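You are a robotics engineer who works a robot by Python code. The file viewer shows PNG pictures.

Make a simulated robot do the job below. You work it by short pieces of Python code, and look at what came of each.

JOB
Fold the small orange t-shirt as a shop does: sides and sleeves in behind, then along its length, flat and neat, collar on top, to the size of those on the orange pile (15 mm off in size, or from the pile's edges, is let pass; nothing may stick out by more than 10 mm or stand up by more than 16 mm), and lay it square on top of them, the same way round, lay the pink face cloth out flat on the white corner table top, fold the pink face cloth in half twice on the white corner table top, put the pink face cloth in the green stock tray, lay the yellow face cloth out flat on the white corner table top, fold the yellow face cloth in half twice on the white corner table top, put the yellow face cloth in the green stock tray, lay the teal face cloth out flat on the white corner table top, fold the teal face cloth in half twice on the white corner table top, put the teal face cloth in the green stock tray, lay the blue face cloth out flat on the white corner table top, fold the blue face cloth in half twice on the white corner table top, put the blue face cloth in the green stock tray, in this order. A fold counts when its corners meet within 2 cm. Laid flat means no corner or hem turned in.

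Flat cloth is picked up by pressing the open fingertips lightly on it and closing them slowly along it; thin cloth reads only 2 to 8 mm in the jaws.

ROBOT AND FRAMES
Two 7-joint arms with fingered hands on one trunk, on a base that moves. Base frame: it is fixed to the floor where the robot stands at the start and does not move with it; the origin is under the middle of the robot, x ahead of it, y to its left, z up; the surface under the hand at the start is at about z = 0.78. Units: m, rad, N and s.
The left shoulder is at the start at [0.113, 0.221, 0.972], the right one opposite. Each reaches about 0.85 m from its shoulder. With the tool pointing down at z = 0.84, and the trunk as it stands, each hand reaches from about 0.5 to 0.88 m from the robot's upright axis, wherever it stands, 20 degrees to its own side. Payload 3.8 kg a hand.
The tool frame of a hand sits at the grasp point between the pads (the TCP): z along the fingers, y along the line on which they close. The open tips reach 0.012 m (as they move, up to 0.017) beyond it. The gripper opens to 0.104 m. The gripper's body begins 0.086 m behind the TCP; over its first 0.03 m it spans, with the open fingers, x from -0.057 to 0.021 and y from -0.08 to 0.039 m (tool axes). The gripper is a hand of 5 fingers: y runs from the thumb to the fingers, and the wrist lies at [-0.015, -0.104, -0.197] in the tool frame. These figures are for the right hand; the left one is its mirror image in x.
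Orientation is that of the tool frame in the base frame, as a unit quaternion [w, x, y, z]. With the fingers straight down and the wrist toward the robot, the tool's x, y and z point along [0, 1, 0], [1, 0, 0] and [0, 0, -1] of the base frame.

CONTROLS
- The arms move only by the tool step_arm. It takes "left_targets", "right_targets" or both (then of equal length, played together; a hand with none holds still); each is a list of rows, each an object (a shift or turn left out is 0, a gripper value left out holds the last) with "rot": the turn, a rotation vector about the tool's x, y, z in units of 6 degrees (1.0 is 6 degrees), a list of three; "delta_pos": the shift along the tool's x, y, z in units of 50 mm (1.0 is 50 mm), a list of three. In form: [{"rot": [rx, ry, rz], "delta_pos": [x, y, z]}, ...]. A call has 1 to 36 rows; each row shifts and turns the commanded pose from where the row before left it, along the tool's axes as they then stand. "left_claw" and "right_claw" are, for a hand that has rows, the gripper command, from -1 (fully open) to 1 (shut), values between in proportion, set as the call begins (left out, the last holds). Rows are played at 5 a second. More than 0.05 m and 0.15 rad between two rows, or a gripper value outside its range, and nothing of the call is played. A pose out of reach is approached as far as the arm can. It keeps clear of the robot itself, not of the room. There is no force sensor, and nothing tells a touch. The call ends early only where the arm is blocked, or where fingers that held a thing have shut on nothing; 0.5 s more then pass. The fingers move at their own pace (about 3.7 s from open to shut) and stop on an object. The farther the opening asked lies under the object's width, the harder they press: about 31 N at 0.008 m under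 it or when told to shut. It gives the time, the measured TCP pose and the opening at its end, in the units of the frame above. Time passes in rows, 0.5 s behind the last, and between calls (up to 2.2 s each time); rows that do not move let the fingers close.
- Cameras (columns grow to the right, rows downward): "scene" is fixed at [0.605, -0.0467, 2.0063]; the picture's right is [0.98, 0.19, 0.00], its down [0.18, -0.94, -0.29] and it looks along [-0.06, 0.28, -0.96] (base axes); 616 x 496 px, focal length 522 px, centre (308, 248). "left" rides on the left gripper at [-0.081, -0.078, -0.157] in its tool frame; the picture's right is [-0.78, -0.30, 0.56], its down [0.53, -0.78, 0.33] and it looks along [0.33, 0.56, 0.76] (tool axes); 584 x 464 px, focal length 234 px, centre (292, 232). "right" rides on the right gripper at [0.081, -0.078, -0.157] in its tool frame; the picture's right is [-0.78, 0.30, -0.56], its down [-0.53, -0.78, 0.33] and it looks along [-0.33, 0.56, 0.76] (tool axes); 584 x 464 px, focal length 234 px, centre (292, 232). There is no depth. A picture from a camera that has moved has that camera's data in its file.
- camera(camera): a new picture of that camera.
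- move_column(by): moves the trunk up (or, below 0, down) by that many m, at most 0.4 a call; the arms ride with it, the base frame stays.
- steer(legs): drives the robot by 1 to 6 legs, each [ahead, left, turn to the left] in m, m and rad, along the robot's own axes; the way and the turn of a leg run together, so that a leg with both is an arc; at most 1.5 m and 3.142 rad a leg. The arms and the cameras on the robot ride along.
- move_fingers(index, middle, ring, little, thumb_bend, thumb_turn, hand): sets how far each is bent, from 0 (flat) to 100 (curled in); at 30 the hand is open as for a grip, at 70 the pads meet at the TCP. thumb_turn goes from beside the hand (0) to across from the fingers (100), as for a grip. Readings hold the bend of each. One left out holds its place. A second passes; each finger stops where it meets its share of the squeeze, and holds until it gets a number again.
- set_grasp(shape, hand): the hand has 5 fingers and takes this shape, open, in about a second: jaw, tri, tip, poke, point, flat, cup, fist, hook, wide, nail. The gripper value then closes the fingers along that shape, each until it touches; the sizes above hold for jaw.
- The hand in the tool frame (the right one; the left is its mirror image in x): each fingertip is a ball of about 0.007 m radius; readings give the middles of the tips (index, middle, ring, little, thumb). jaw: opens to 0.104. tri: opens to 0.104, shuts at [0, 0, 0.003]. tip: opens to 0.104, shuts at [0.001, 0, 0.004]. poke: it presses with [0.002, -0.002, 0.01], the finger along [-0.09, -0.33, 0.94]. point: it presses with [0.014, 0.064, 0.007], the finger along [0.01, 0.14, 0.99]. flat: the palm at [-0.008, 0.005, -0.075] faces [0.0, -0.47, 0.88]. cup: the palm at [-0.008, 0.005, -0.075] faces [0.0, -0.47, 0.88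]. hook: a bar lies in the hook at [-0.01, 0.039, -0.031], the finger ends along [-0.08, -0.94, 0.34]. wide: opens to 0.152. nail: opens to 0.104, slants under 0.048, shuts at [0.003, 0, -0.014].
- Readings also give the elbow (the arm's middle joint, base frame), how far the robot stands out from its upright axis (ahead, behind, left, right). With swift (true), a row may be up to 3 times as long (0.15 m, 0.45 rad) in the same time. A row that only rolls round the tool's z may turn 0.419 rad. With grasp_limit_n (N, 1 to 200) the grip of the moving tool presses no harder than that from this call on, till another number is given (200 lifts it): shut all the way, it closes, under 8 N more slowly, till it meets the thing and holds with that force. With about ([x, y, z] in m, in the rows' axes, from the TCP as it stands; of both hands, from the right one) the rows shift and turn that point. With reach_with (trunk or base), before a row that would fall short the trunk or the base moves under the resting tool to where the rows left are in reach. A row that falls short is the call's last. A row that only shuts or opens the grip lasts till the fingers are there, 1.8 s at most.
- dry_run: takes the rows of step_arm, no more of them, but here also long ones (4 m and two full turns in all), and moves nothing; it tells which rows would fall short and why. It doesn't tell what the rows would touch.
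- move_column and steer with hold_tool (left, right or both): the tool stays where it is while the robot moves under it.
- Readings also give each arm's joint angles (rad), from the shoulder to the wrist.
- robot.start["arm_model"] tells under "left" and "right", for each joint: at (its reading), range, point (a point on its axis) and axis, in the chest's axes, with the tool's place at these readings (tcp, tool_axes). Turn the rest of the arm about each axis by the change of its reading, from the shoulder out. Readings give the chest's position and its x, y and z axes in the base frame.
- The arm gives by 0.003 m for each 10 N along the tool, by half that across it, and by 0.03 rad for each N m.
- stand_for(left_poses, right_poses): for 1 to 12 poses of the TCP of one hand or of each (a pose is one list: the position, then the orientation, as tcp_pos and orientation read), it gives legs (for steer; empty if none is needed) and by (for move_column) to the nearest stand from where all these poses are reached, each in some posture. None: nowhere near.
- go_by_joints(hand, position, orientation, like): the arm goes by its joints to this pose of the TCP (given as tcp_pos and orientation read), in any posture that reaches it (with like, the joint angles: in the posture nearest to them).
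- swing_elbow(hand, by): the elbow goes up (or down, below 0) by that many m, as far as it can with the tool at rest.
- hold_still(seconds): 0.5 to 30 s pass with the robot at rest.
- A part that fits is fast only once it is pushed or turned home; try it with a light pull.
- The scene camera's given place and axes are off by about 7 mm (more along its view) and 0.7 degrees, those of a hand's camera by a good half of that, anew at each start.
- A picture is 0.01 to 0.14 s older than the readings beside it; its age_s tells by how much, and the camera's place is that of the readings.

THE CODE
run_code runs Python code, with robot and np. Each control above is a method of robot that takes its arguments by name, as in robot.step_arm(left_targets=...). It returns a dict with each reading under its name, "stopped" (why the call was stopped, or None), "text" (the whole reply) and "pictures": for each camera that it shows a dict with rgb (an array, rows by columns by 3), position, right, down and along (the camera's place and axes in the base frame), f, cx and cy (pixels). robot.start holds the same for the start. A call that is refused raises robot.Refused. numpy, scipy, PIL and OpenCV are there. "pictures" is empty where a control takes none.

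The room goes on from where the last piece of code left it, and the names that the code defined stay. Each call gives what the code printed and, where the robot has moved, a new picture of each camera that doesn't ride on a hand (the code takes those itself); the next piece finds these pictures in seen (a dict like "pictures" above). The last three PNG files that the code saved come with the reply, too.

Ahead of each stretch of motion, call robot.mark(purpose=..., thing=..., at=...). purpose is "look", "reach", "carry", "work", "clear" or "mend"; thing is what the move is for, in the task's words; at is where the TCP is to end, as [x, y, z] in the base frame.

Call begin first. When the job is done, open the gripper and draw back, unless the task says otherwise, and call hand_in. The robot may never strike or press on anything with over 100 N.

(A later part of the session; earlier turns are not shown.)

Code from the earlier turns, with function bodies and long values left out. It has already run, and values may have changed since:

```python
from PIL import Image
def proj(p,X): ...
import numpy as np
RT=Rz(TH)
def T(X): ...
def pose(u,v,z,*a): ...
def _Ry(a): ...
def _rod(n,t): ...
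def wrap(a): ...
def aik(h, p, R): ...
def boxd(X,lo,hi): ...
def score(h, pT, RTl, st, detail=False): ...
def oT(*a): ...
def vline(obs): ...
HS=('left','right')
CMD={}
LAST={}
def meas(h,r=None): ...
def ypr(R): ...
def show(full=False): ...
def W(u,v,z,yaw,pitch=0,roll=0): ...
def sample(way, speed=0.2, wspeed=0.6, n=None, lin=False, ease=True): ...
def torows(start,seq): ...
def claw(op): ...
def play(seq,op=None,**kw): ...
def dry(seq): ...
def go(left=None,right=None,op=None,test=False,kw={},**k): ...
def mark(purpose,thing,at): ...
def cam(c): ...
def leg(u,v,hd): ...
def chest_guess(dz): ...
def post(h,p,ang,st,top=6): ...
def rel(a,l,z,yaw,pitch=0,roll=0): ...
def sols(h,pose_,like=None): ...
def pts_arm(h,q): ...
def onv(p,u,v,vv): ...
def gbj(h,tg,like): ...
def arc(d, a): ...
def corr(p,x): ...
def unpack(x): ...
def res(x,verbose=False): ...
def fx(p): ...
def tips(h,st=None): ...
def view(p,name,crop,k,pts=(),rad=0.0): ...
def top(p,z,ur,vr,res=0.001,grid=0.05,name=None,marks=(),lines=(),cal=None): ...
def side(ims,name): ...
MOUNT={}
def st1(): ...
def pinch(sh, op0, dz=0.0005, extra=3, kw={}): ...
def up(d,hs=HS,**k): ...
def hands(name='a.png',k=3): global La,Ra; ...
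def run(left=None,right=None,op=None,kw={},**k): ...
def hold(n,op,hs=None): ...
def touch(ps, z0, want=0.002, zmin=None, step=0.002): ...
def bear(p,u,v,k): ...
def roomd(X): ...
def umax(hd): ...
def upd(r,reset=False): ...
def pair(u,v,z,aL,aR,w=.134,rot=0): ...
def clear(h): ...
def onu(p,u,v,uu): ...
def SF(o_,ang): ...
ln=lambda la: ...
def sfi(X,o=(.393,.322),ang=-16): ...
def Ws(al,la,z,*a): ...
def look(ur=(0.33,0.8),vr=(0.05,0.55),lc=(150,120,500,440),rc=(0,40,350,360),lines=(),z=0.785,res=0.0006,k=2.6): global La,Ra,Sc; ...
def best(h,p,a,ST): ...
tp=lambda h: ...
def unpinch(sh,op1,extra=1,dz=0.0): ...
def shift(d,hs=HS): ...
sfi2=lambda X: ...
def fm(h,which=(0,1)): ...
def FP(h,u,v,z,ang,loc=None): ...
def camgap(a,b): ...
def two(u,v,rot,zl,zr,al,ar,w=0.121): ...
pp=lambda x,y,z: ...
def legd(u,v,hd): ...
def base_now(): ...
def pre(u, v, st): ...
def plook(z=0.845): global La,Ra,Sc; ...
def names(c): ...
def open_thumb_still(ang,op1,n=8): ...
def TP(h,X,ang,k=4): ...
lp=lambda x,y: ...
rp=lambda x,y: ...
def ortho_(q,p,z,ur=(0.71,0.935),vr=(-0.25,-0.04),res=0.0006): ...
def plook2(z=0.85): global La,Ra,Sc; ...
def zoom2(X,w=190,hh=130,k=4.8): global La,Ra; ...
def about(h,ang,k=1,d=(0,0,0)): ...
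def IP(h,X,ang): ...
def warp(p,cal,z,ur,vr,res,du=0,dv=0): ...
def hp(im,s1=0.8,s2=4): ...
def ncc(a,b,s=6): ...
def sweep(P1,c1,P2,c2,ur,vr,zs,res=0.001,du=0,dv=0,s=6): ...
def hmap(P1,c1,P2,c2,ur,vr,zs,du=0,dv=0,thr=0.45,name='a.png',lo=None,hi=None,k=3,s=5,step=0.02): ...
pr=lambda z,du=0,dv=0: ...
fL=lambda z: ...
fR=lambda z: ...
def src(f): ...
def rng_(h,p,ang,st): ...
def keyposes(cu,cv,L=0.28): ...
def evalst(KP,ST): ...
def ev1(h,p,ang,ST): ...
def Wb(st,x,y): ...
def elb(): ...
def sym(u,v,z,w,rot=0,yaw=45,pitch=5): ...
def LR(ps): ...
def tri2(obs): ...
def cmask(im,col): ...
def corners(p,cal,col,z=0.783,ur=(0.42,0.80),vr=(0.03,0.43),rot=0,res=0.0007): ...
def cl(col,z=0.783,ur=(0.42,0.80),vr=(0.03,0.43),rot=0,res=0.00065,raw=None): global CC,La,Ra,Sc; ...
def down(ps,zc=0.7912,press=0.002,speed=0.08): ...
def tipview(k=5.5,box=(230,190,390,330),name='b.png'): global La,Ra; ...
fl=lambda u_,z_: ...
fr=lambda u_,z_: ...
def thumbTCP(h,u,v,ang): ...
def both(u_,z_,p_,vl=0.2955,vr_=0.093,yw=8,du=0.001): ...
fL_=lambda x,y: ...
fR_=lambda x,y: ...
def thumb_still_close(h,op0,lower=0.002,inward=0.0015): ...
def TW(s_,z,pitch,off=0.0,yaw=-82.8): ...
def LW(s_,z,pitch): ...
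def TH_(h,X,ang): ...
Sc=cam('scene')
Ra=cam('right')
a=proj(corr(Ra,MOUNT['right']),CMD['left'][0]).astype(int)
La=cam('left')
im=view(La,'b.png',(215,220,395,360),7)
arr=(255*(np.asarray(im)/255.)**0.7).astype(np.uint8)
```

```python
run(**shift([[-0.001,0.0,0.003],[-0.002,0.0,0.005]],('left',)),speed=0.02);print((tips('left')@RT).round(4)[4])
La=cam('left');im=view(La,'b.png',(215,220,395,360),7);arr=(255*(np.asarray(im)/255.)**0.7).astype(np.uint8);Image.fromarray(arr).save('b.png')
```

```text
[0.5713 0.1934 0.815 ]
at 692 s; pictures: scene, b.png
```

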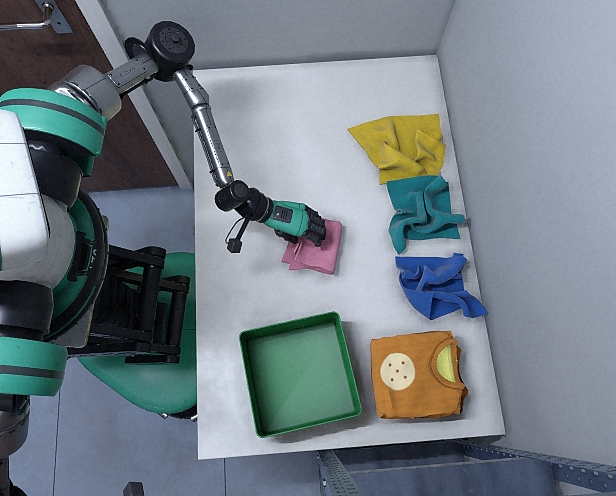

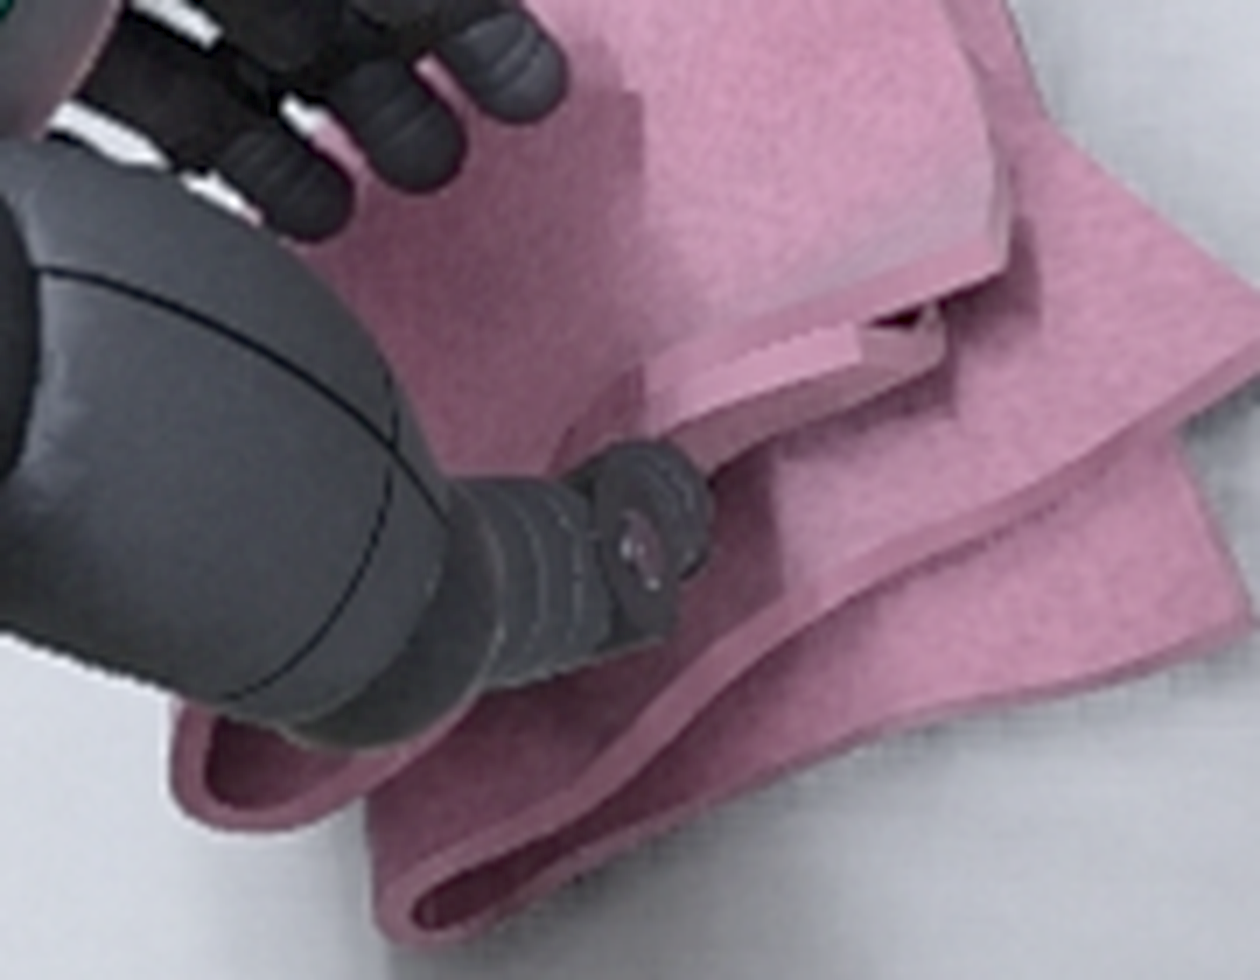

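```python
run(**shift([[0.012,-0.003,0.003],[0.018,-0.005,0.0],[0.019,-0.005,-0.005]],('left',)),speed=0.025);print((tips('left')@RT).round(4))
La=cam('left');im=view(La,'b.png',(215,200,395,340),7);arr=(255*(np.asarray(im)/255.)**0.7).astype(np.uint8);Image.fromarray(arr).save('b.png');print(LAST['left_fingertips'])
```

```text
[[0.6442 0.1698 0.8238]
 [0.6486 0.1852 0.8248]
 [0.6523 0.2013 0.8289]
 [0.6546 0.2174 0.8412]
 [0.5905 0.1883 0.8104]]
[[-0.0055, 0.0364, 0.0048], [0.0105, 0.037, 0.004], [0.027, 0.0375, -0.0001], [0.0432, 0.0388, -0.0124], [-0.0016, -0.0217, 0.0029]]
at 693 s; pictures: scene, b.png
```

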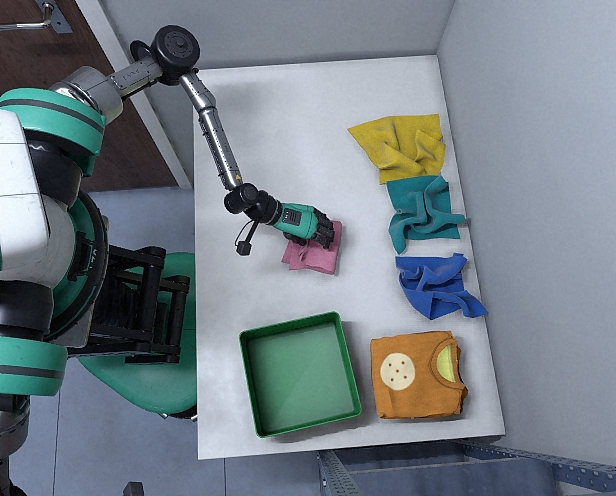

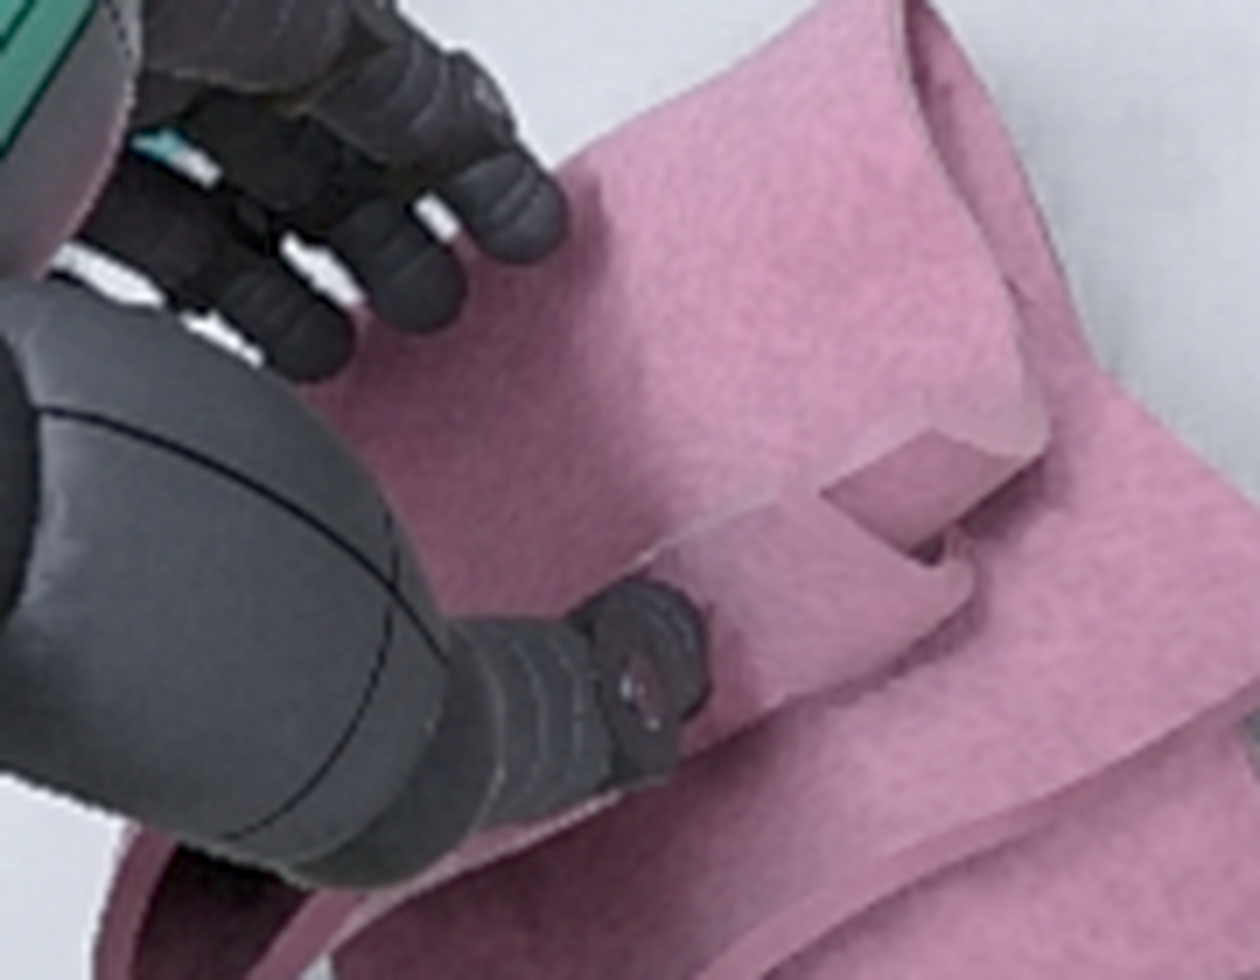

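```python
run(**shift([[-0.008,0.002,0.002]],('left',)),speed=0.02)
La=cam('left');i0=view(La,'b.png',(225,210,385,340),5.5)
p,Rm=CMD['left'];y=Rm[:,1];d=-y*0.012+np.array([0,0,-0.003]);n=5
play({'left':[(p+d*min(1,(i+1)/n),Rm) for i in range(12)]},{'left':0},grasp_limit_n=15);st1();print((tips('left')@RT).round(4))
La=cam('left');side([i0,view(La,'b.png',(225,210,385,340),5.5)],'b.png')
```

```text
l cz 0.8147 err [0.8 0.  0.1] op 0.0 tipz [0.8115 0.8123 0.8134] b [67.0, 71.0, 71.0, 72.0, 32.0, 100.0] | r cz 0.9890 err [ 0.4 -0.   0.1] op 0.0415 tipz [0.9896 0.9891 0.9812] b [54.0, 55.0, 55.0, 55.0, 53.0, 100.0]
[[0.598  0.1822 0.8115]
 [0.5968 0.1993 0.8123]
 [0.5986 0.216  0.8135]
 [0.6009 0.2321 0.8274]
 [0.595  0.1892 0.8134]]
at 697 s; pictures: scene, b.png
```

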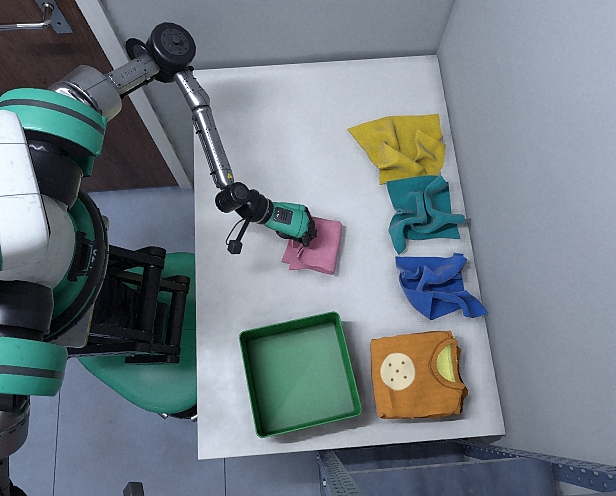

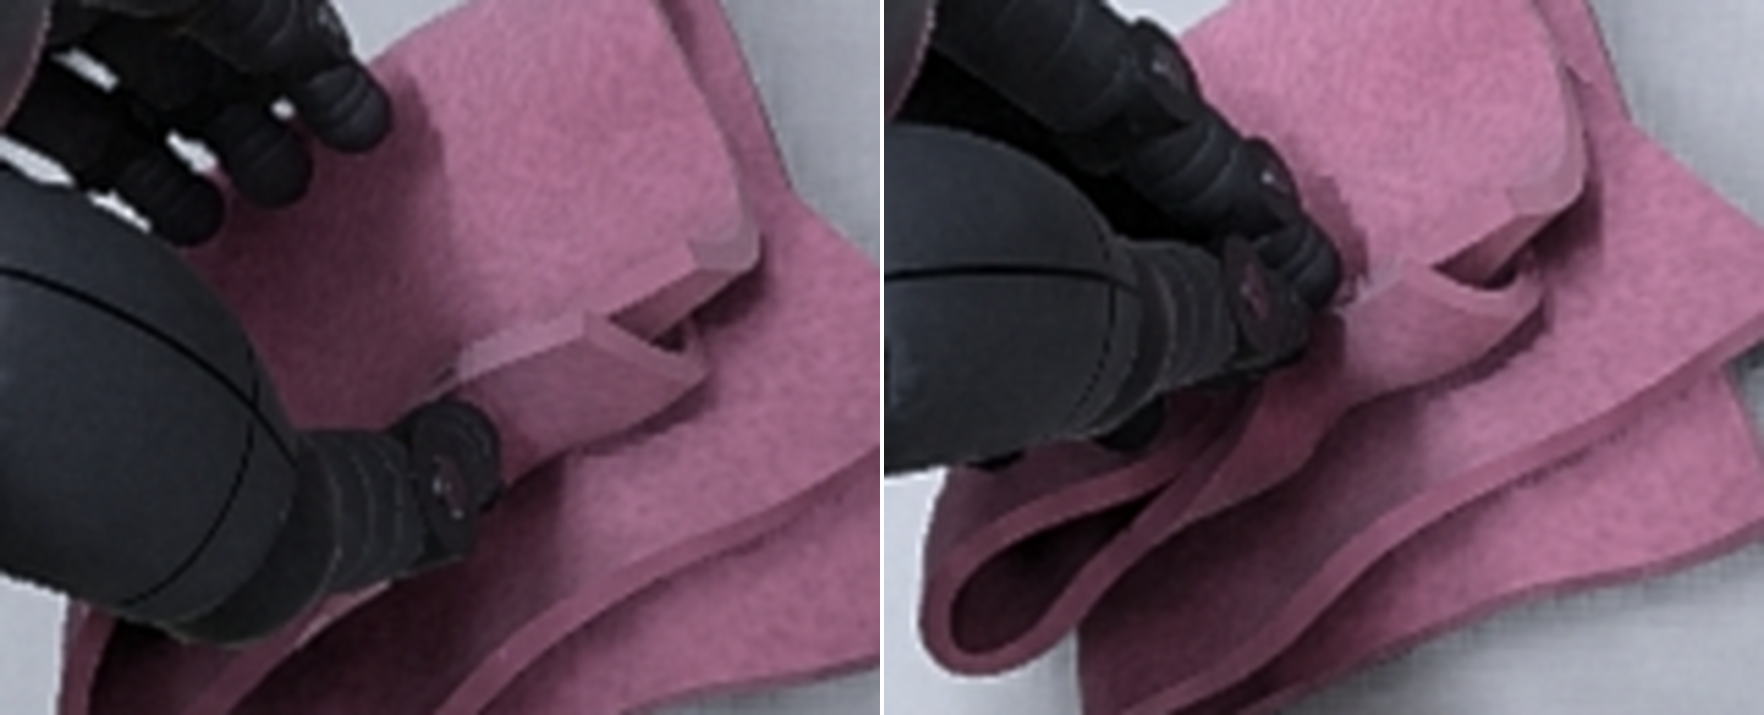

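```python
print(LAST['left_fingertips'])
run(**shift([[0.012,-0.003,0.02]],('left',)),speed=0.04);st1()
La=cam('left');im=view(La,'b.png',(215,200,395,360),6);arr=(255*(np.asarray(im)/255.)**0.7).astype(np.uint8);Image.fromarray(arr).save('b.png');print(LAST['left_fingertips'])
```

```text
[[-0.0056, 0.0076, 0.0055], [0.0106, 0.0025, 0.0033], [0.0272, 0.0003, 0.0015], [0.0434, 0.002, -0.0124], [0.0004, 0.0036, 0.0024]]
l cz 0.8347 err [ 0.9 -0.3 -0.1] op 0.0 tipz [0.8327 0.8321 0.832 ] b [66.0, 71.0, 71.0, 71.0, 70.0, 100.0] | r cz 0.9890 err [ 0.4 -0.   0. ] op 0.0415 tipz [0.9895 0.989  0.9811] b [54.0, 55.0, 55.0, 55.0, 53.0, 100.0]
[[-0.0066, 0.0079, 0.0041], [0.0106, 0.0025, 0.0033], [0.0269, 0.0007, 0.0013], [0.0415, 0.0034, -0.0127], [-0.0007, -0.0003, 0.0026]]
at 698 s; pictures: scene, b.png
```

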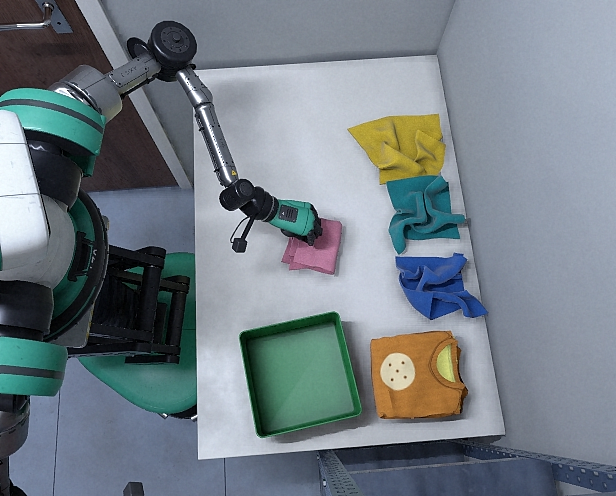

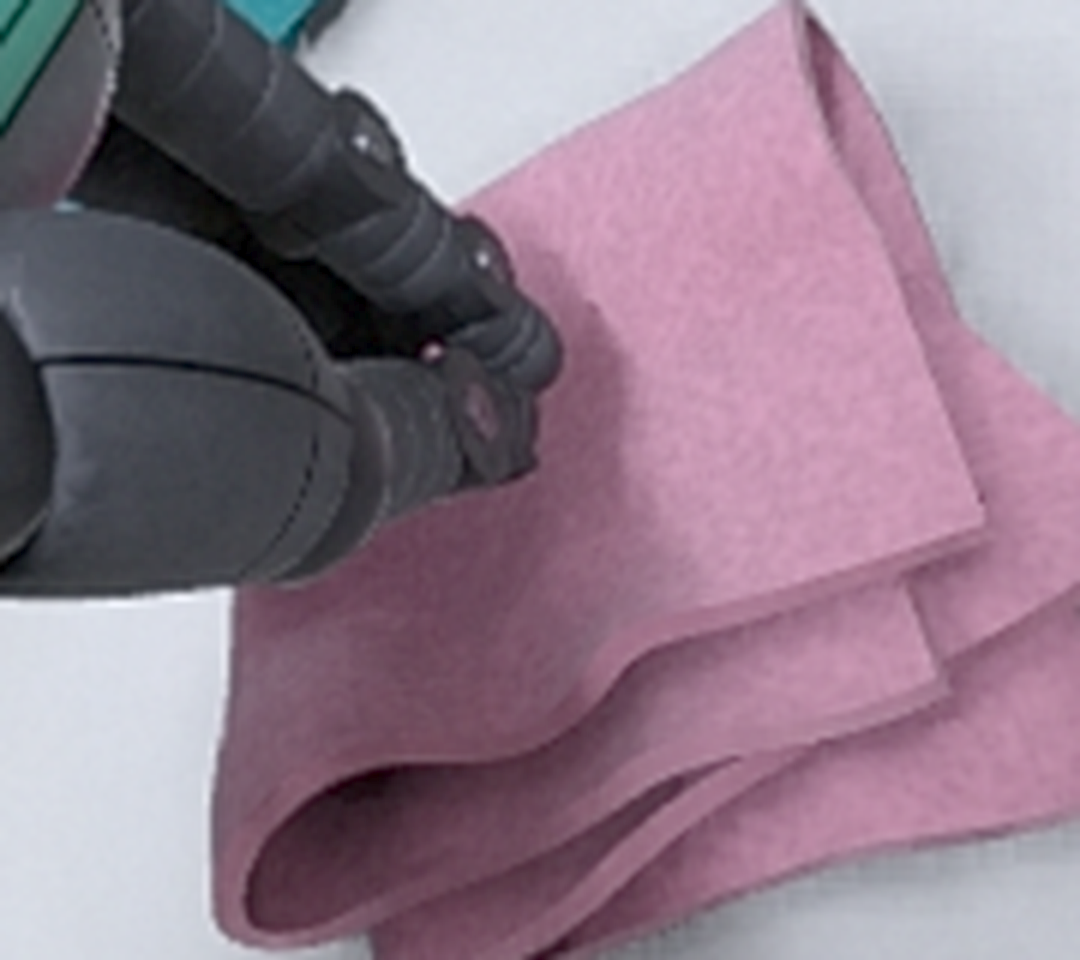

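```python
Sc=cam('scene');print(T(La['position']))
side([top(La,z,(0.52,0.62),(0.12,0.29),res=0.00019,grid=0.01,cal=MOUNT['left']) for z in (0.786,0.792)],'a.png')
top(Sc,0.79,(0.52,0.70),(0.10,0.29),res=0.0002,grid=0.01,name='b.png')
```

```text
[0.47035303 0.1375046  0.9655    ]
at 699 s; pictures: a.png, b.png
```

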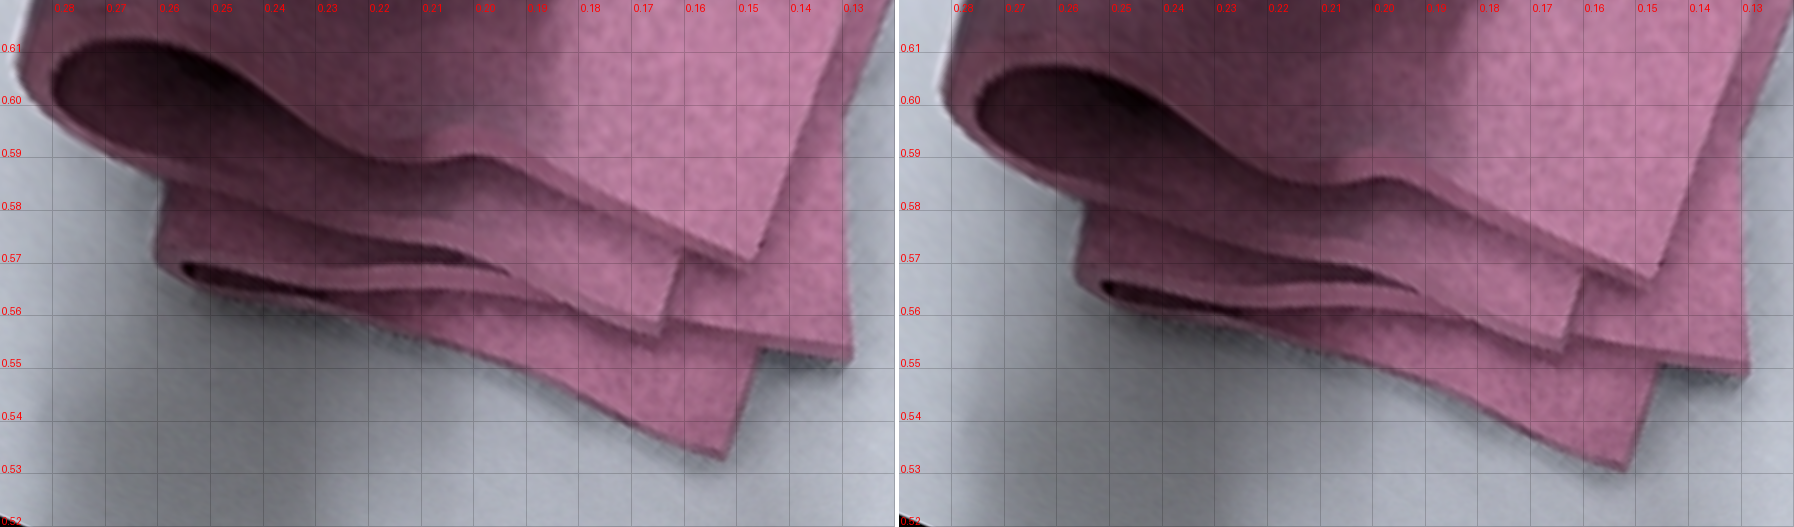

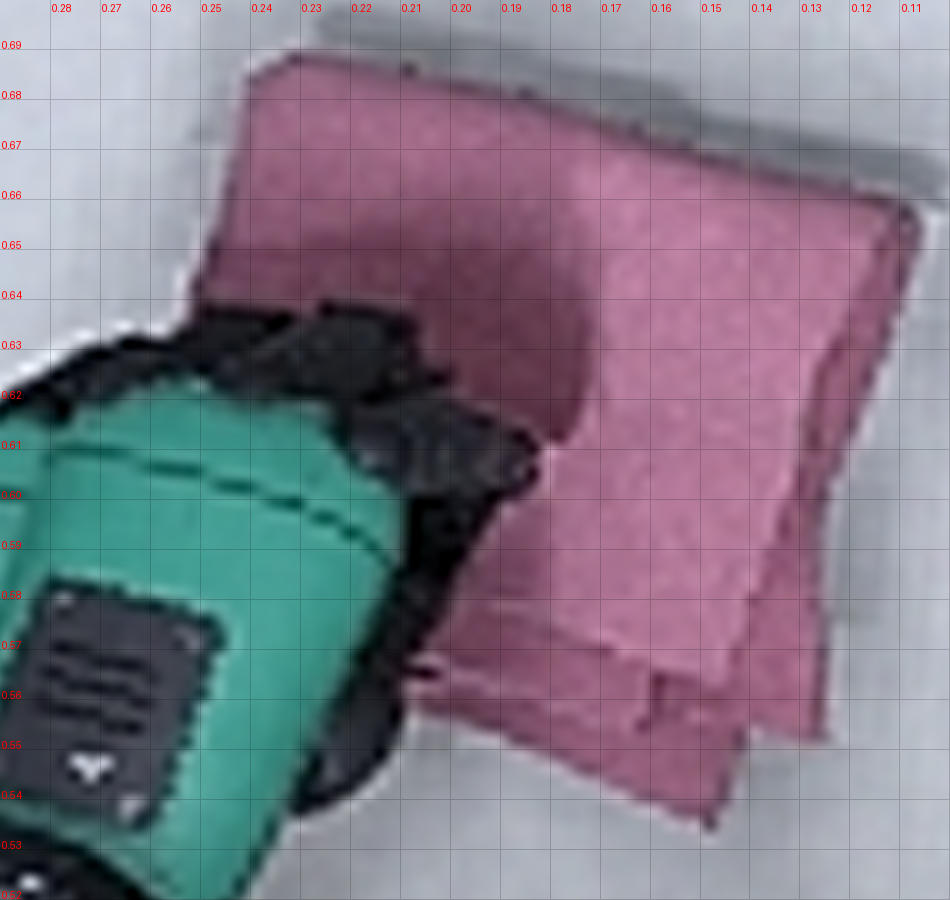

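```python
aS=(-12,20,0)
p,Rm=CMD['left']
run(left=[W(0.585,0.182,0.835,-13,18,0),W(0.567,0.170,0.825,*aS)],speed=0.035,op={'left':0.04});st1()
ERR={h:meas(h)[0]-CMD[h][0] for h in HS};print(LAST['left_fingertips'])
run(left=[TH_('left',(0.539,0.174,0.7912),aS)],speed=0.05);ERR={h:meas(h)[0]-CMD[h][0] for h in HS};print((tips('left')@RT).round(4)[4])
run(left=[TH_('left',X,aS) for X in [(0.551,0.172,0.7912),(0.555,0.171,0.797),(0.561,0.170,0.806),(0.568,0.169,0.813)]],speed=0.03);print((tips('left')@RT).round(4)[4])
La=cam('left');i0=view(La,'b.png',(225,210,385,340),5.5)
run(left=[TH_('left',(0.569,0.169,0.801),aS)],speed=0.03);print((tips('left')@RT).round(4)[4])
La=cam('left');side([i0,view(La,'b.png',(225,210,385,340),5.5)],'b.png')
```

```text
l cz 0.8250 err [ 1.6  0.  -0.4] op 0.0393 tipz [0.829  0.8306 0.8126] b [54.0, 55.0, 55.0, 54.0, 55.0, 100.0] | r cz 0.9890 err [ 0.4 -0.   0.1] op 0.0415 tipz [0.9896 0.9891 0.9812] b [54.0, 55.0, 55.0, 55.0, 53.0, 100.0]
[[-0.0074, 0.0264, 0.005], [0.0114, 0.0276, 0.0037], [0.0279, 0.0269, 0.0012], [0.0427, 0.0296, -0.0124], [0.0001, -0.0273, 0.0028]]
[0.5384 0.1746 0.7915]
[0.5678 0.169  0.8129]
[0.5683 0.1686 0.8005]
at 705 s; pictures: scene, b.png
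```

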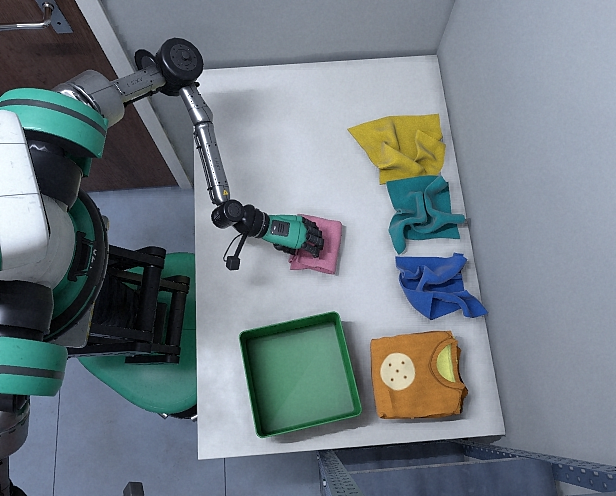

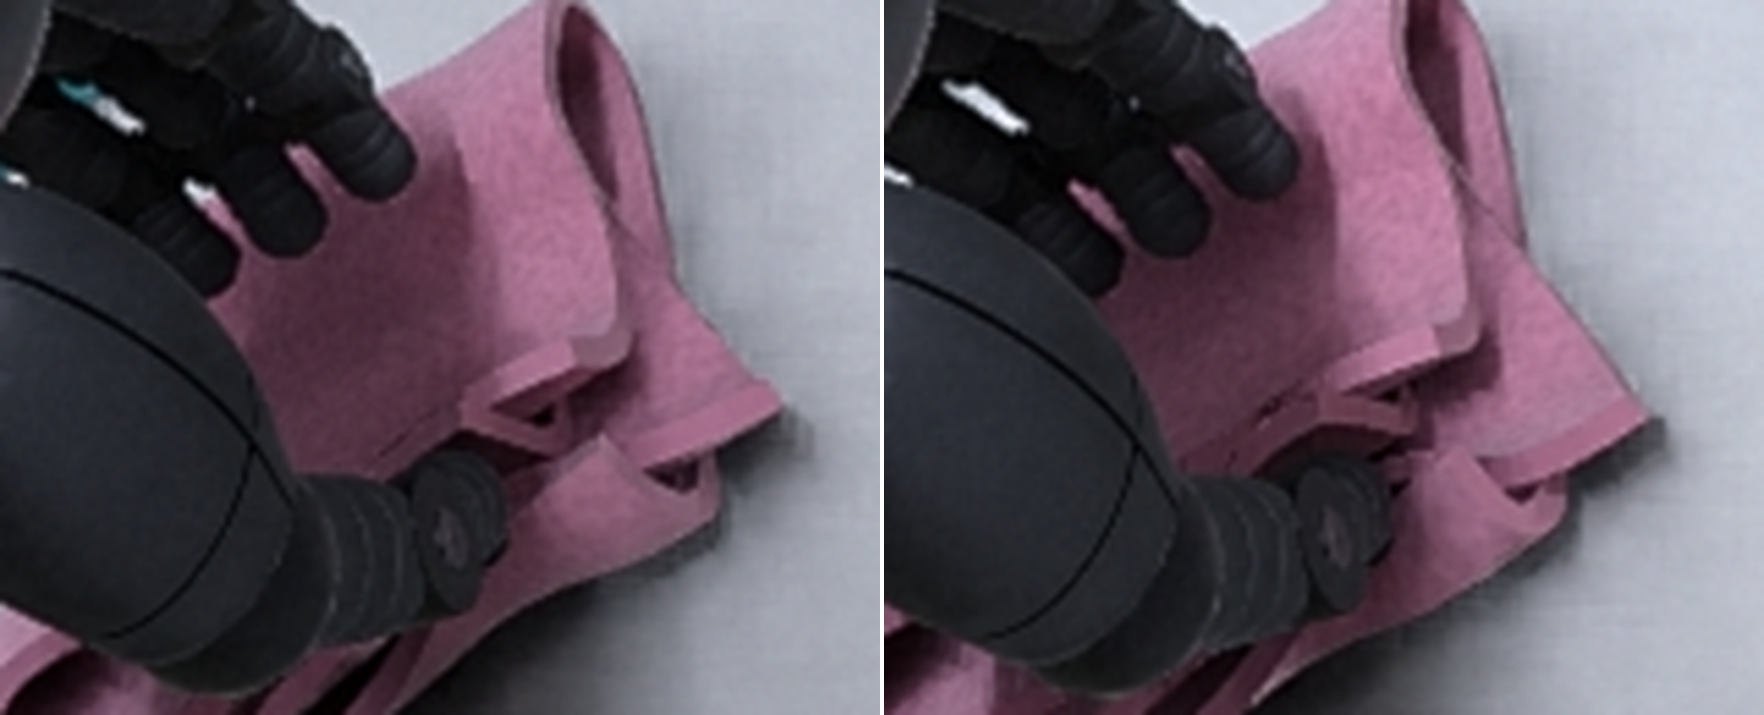

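```python
thumb_still_close('left',0.04,lower=-0.001,inward=0.002);st1();print((tips('left')@RT).round(4))
La=cam('left');i0=view(La,'b.png',(225,210,385,340),5.5)
run(**shift([[0.012,-0.002,0.022]],('left',)),speed=0.04);st1()
La=cam('left');side([i0,view(La,'b.png',(215,210,395,370),5)],'b.png')
```

```text
l cz 0.8081 err [ 0.7  0.6 -0.5] op 0.0 tipz [0.8051 0.8039 0.8005] b [68.0, 70.0, 72.0, 72.0, 70.0, 100.0] | r cz 0.9890 err [ 0.4 -0.   0.1] op 0.0415 tipz [0.9896 0.9891 0.9812] b [54.0, 55.0, 55.0, 55.0, 53.0, 100.0]
[[0.5811 0.1631 0.8051]
 [0.5832 0.1778 0.8039]
 [0.5829 0.1945 0.8073]
 [0.5828 0.2089 0.8202]
 [0.5689 0.1699 0.8005]]
l cz 0.8301 err [ 0.4  0.6 -0.8] op 0.0 tipz [0.8265 0.8257 0.8222] b [68.0, 70.0, 72.0, 72.0, 70.0, 100.0] | r cz 0.9890 err [ 0.4 -0.   0. ] op 0.0415 tipz [0.9895 0.989  0.9811] b [54.0, 55.0, 55.0, 55.0, 53.0, 100.0]
at 709 s; pictures: scene, b.png
```

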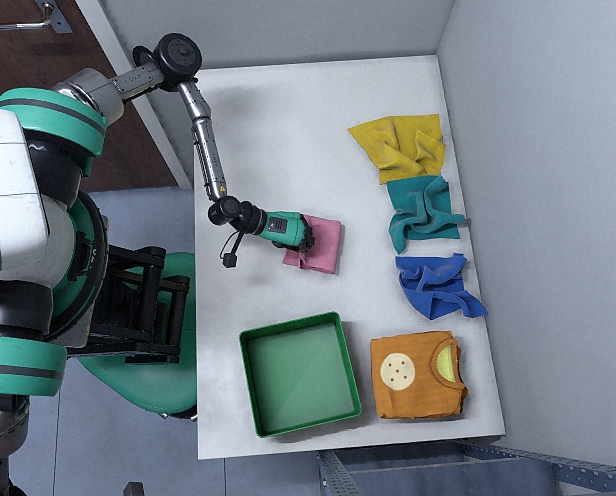

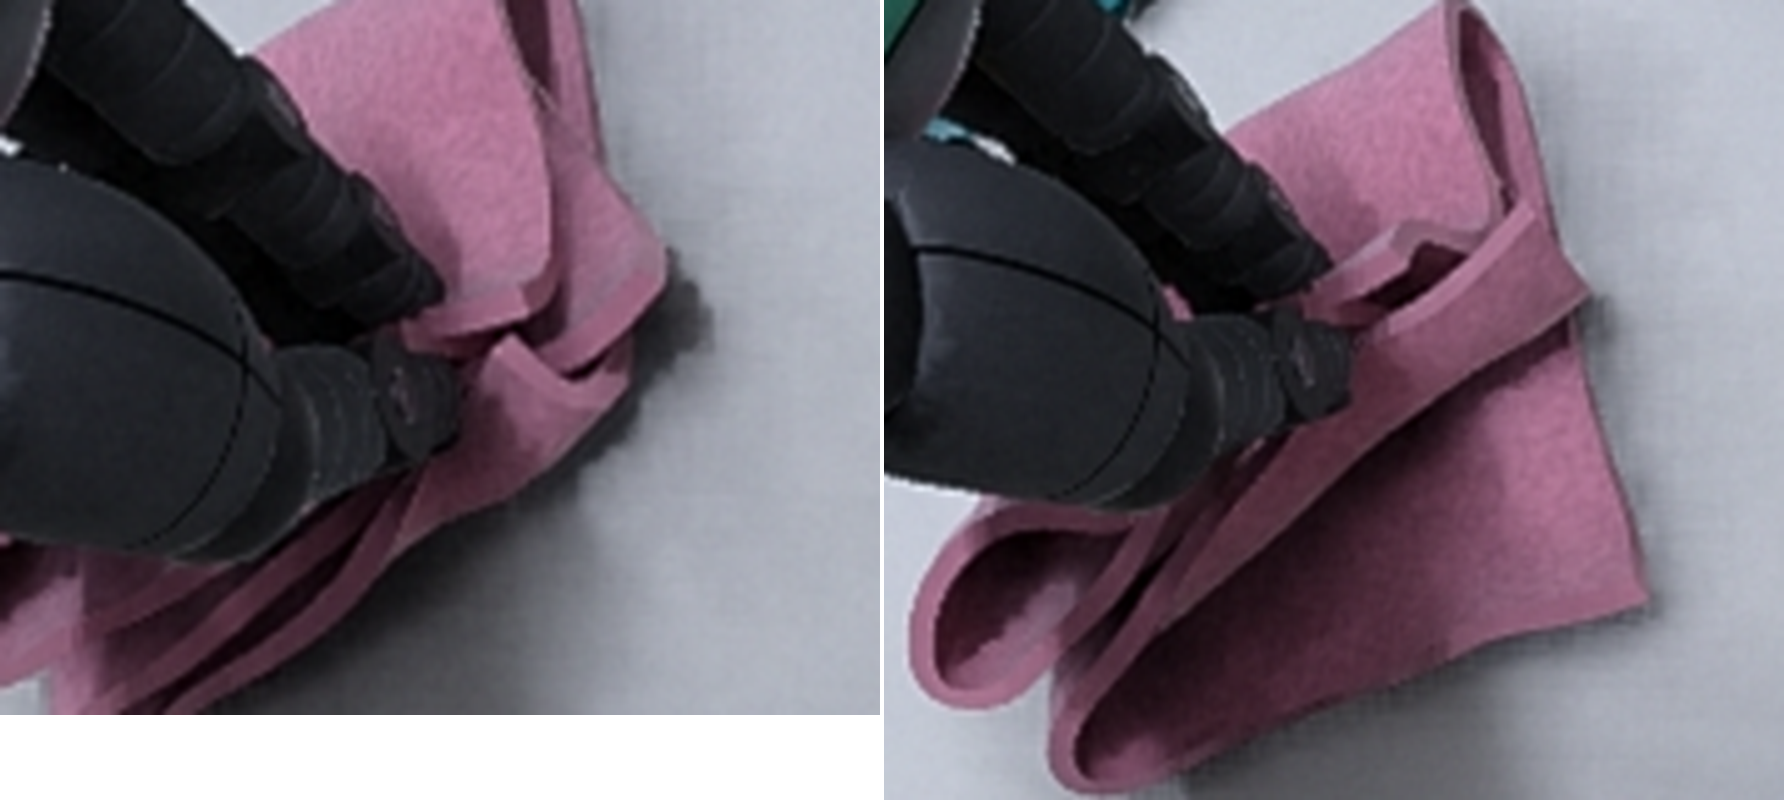

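```python
run(**shift([[-0.013,0.002,-0.020]],('left',)),speed=0.04)
upd(robot.move_fingers(hand='left',index=58,middle=58,ring=58,little=58));print((tips('left')@RT).round(4)[[0,1,4]])
La=cam('left');i0=view(La,'b.png',(225,210,385,340),5.5)
run(**shift([[-0.003,0.0,0.004]],('left',)),speed=0.02);st1();print((tips('left')@RT).round(4)[[0,1,4]])
La=cam('left');side([i0,view(La,'b.png',(225,210,385,340),5.5)],'b.png')
```

```text
[[0.6023 0.1551 0.8112]
 [0.6016 0.1728 0.8104]
 [0.5847 0.164  0.8179]]
l cz 0.8141 err [ 0.5  0.6 -0.9] op 0.0097 tipz [0.8171 0.8178 0.8238] b [44.0, 56.0, 57.0, 57.0, 79.0, 100.0] | r cz 0.9890 err [ 0.4 -0.   0.1] op 0.0415 tipz [0.9896 0.9891 0.9812] b [54.0, 55.0, 55.0, 55.0, 53.0, 100.0]
[[0.6061 0.1537 0.8171]
 [0.5991 0.1731 0.8178]
 [0.5831 0.1629 0.8238]]
at 713 s; pictures: scene, b.png
```

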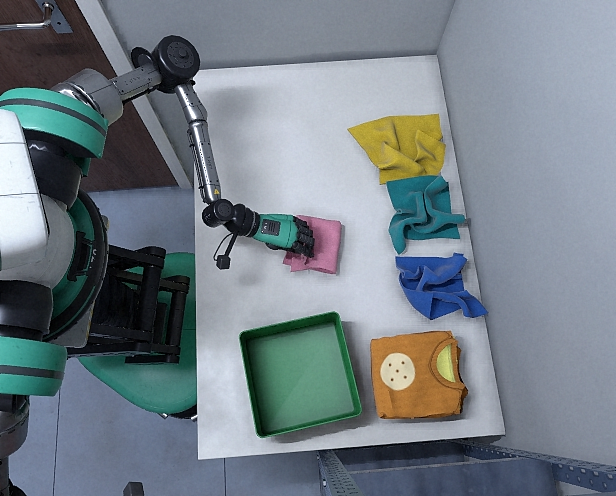

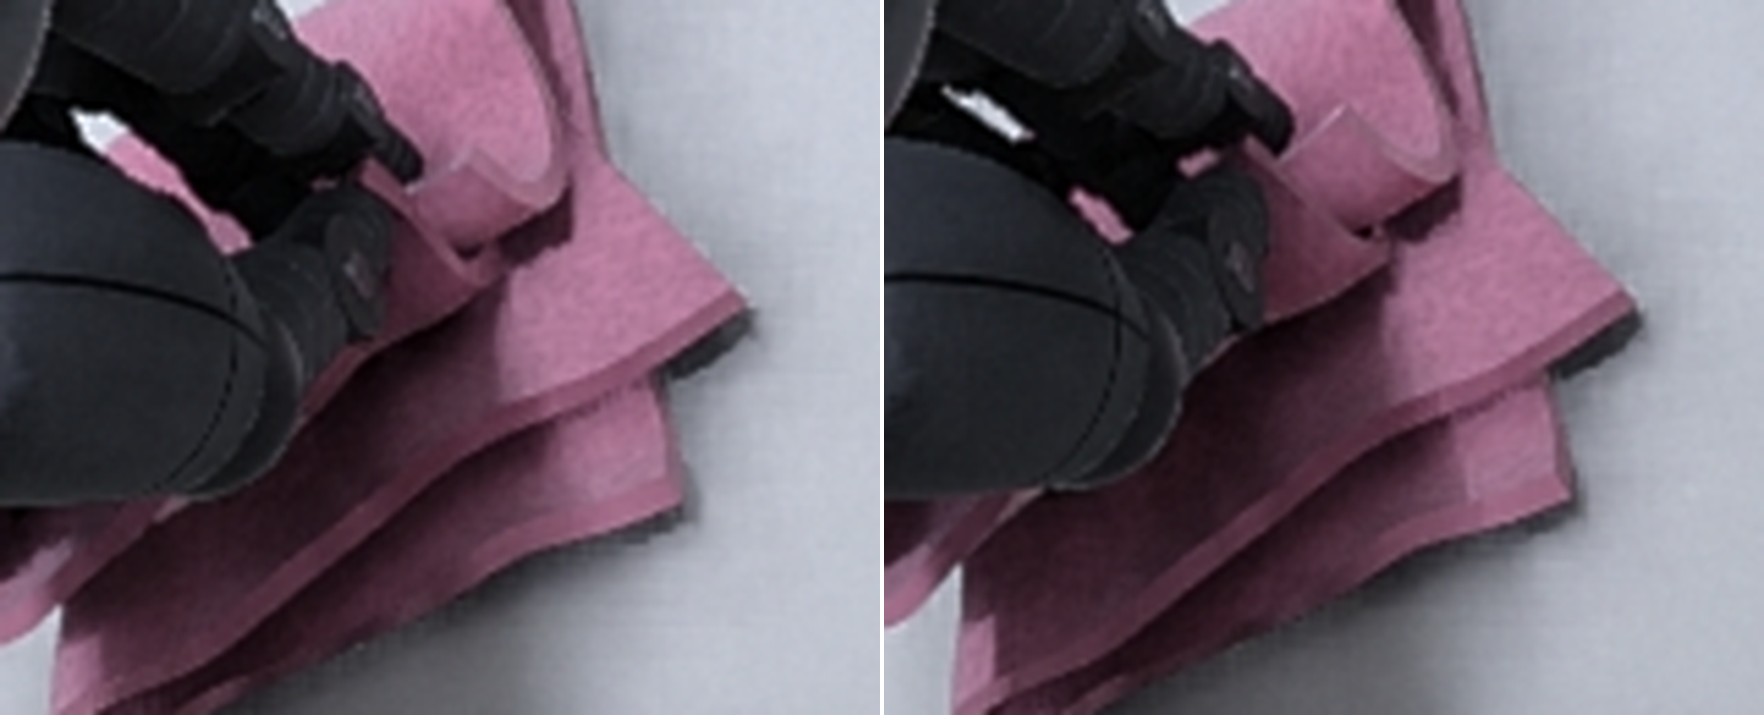

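```python
print(LAST['left_fingertips'])
p,Rm=CMD['left'];y=Rm[:,1];d=y*0.012+np.array([0,0,-0.004]);n=6
play({'left':[(p+d*min(1,(i+1)/n),Rm) for i in range(10)]},{'left':0},grasp_limit_n=15);st1();print((tips('left')@RT).round(4)[[0,1,4]],LAST['left_fingertips'])
La=cam('left');i0=view(La,'b.png',(225,190,385,340),5.5)
run(**shift([[0.015,-0.003,0.022]],('left',)),speed=0.04);st1()
La=cam('left');side([i0,view(La,'b.png',(215,190,395,370),5)],'b.png')
```

```text
[[-0.0062, 0.0347, 0.0086], [0.0113, 0.0248, 0.0042], [0.0272, 0.0239, 0.0003], [0.0427, 0.0263, -0.0118], [-0.002, 0.0141, -0.0061]]
l cz 0.8142 err [ 0.8  0.1 -0.4] op 0.0 tipz [0.816  0.8096 0.8095] b [60.0, 71.0, 72.0, 72.0, 32.0, 100.0] | r cz 0.9890 err [0.3 0.  0.1] op 0.0415 tipz [0.9896 0.9891 0.9812] b [54.0, 55.0, 55.0, 55.0, 53.0, 100.0]
[[0.6021 0.1544 0.816 ]
 [0.5889 0.1744 0.8096]
 [0.5849 0.1643 0.8095]] [[-0.0059, 0.0195, 0.0048], [0.0109, 0.0012, 0.0049], [0.0265, -0.0011, 0.0], [0.0429, 0.0024, -0.0118], [0.0002, -0.0005, 0.0044]]
l cz 0.8362 err [ 0.6  0.3 -1.2] op 0.0 tipz [0.8317 0.8315 0.8326] b [69.0, 72.0, 72.0, 72.0, 70.0, 100.0] | r cz 0.9890 err [ 0.4 -0.   0.1] op 0.0415 tipz [0.9895 0.9891 0.9812] b [54.0, 55.0, 55.0, 55.0, 53.0, 100.0]
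at 717 s; pictures: scene, b.png
```

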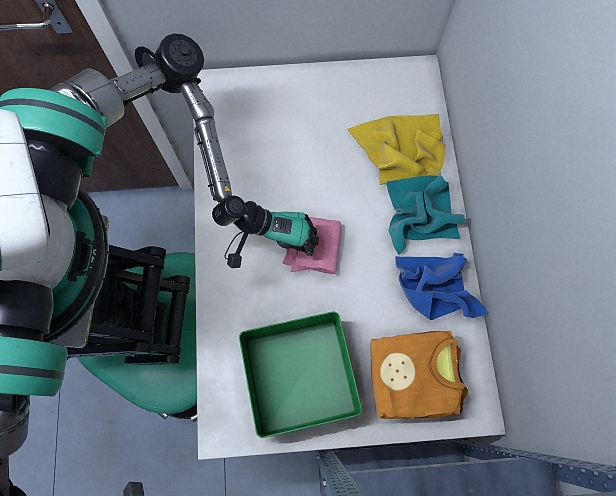

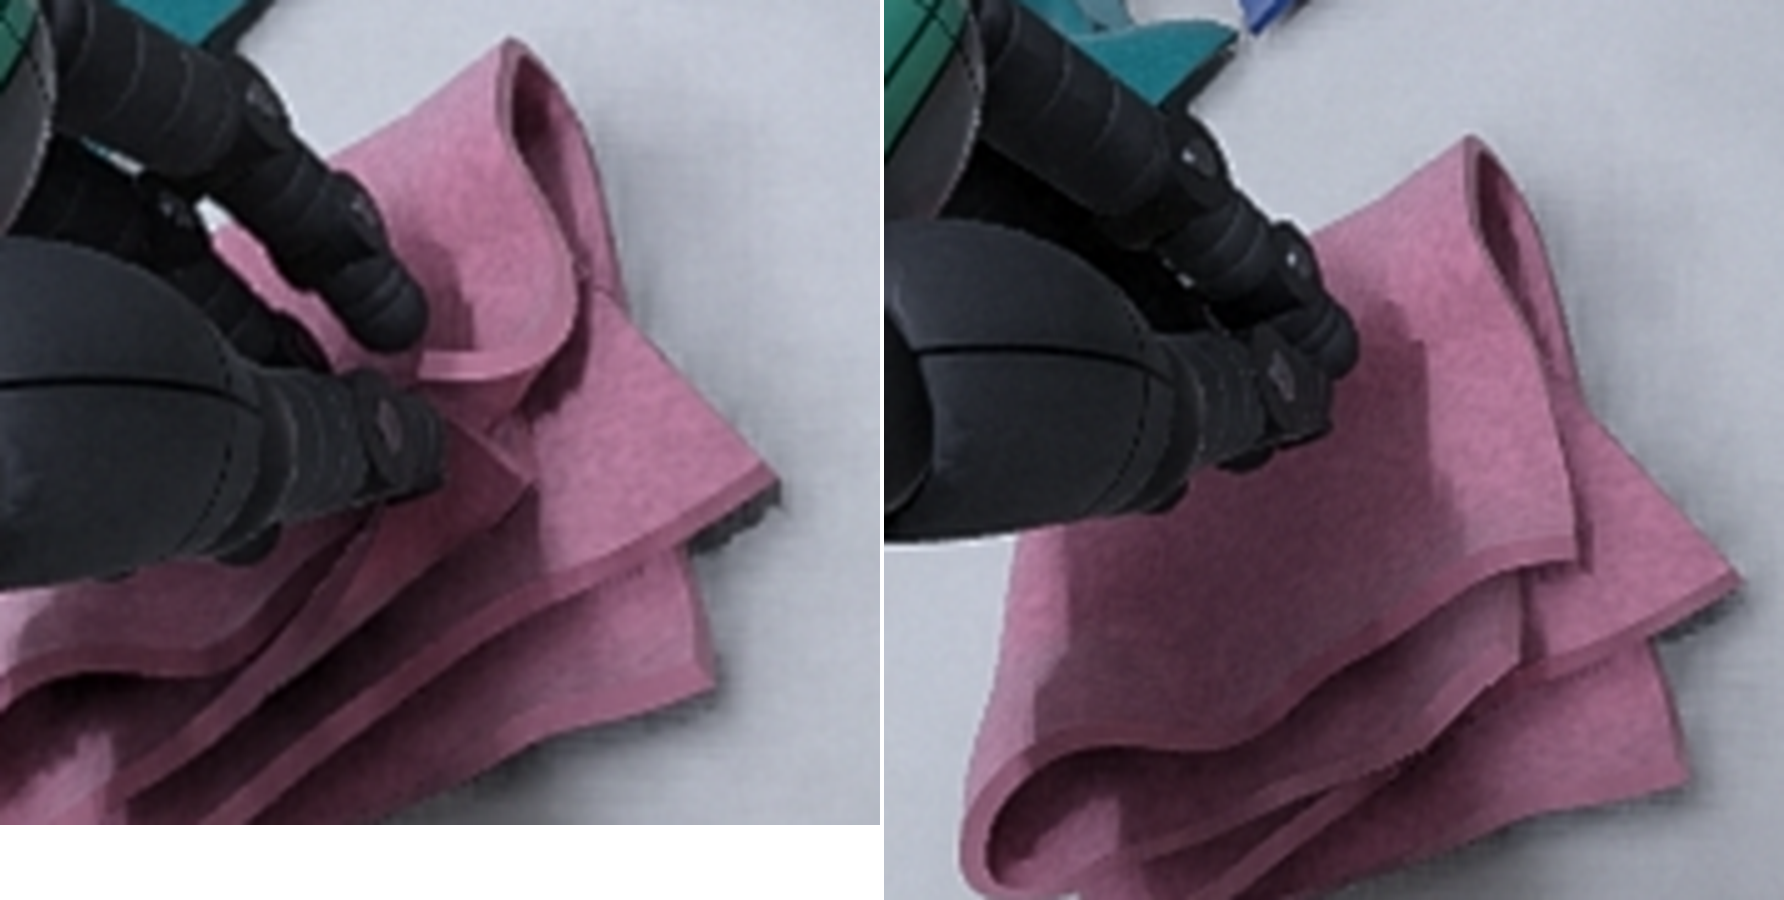

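```python
La=cam('left');Sc=cam('scene');print(T(La['position']))
side([top(La,0.79,(0.52,0.66),(0.11,0.31),res=0.00022,grid=0.01,cal=MOUNT['left']),top(Sc,0.79,(0.52,0.70),(0.10,0.30),res=0.00022,grid=0.01)],'a.png')
im=view(La,'b.png',(190,200,410,420),4.5);arr=(255*(np.asarray(im)/255.)**0.7).astype(np.uint8);Image.fromarray(arr).save('b.png')
```

```text
[0.45829995 0.10826211 0.9569    ]
at 718 s; pictures: a.png, b.png
```

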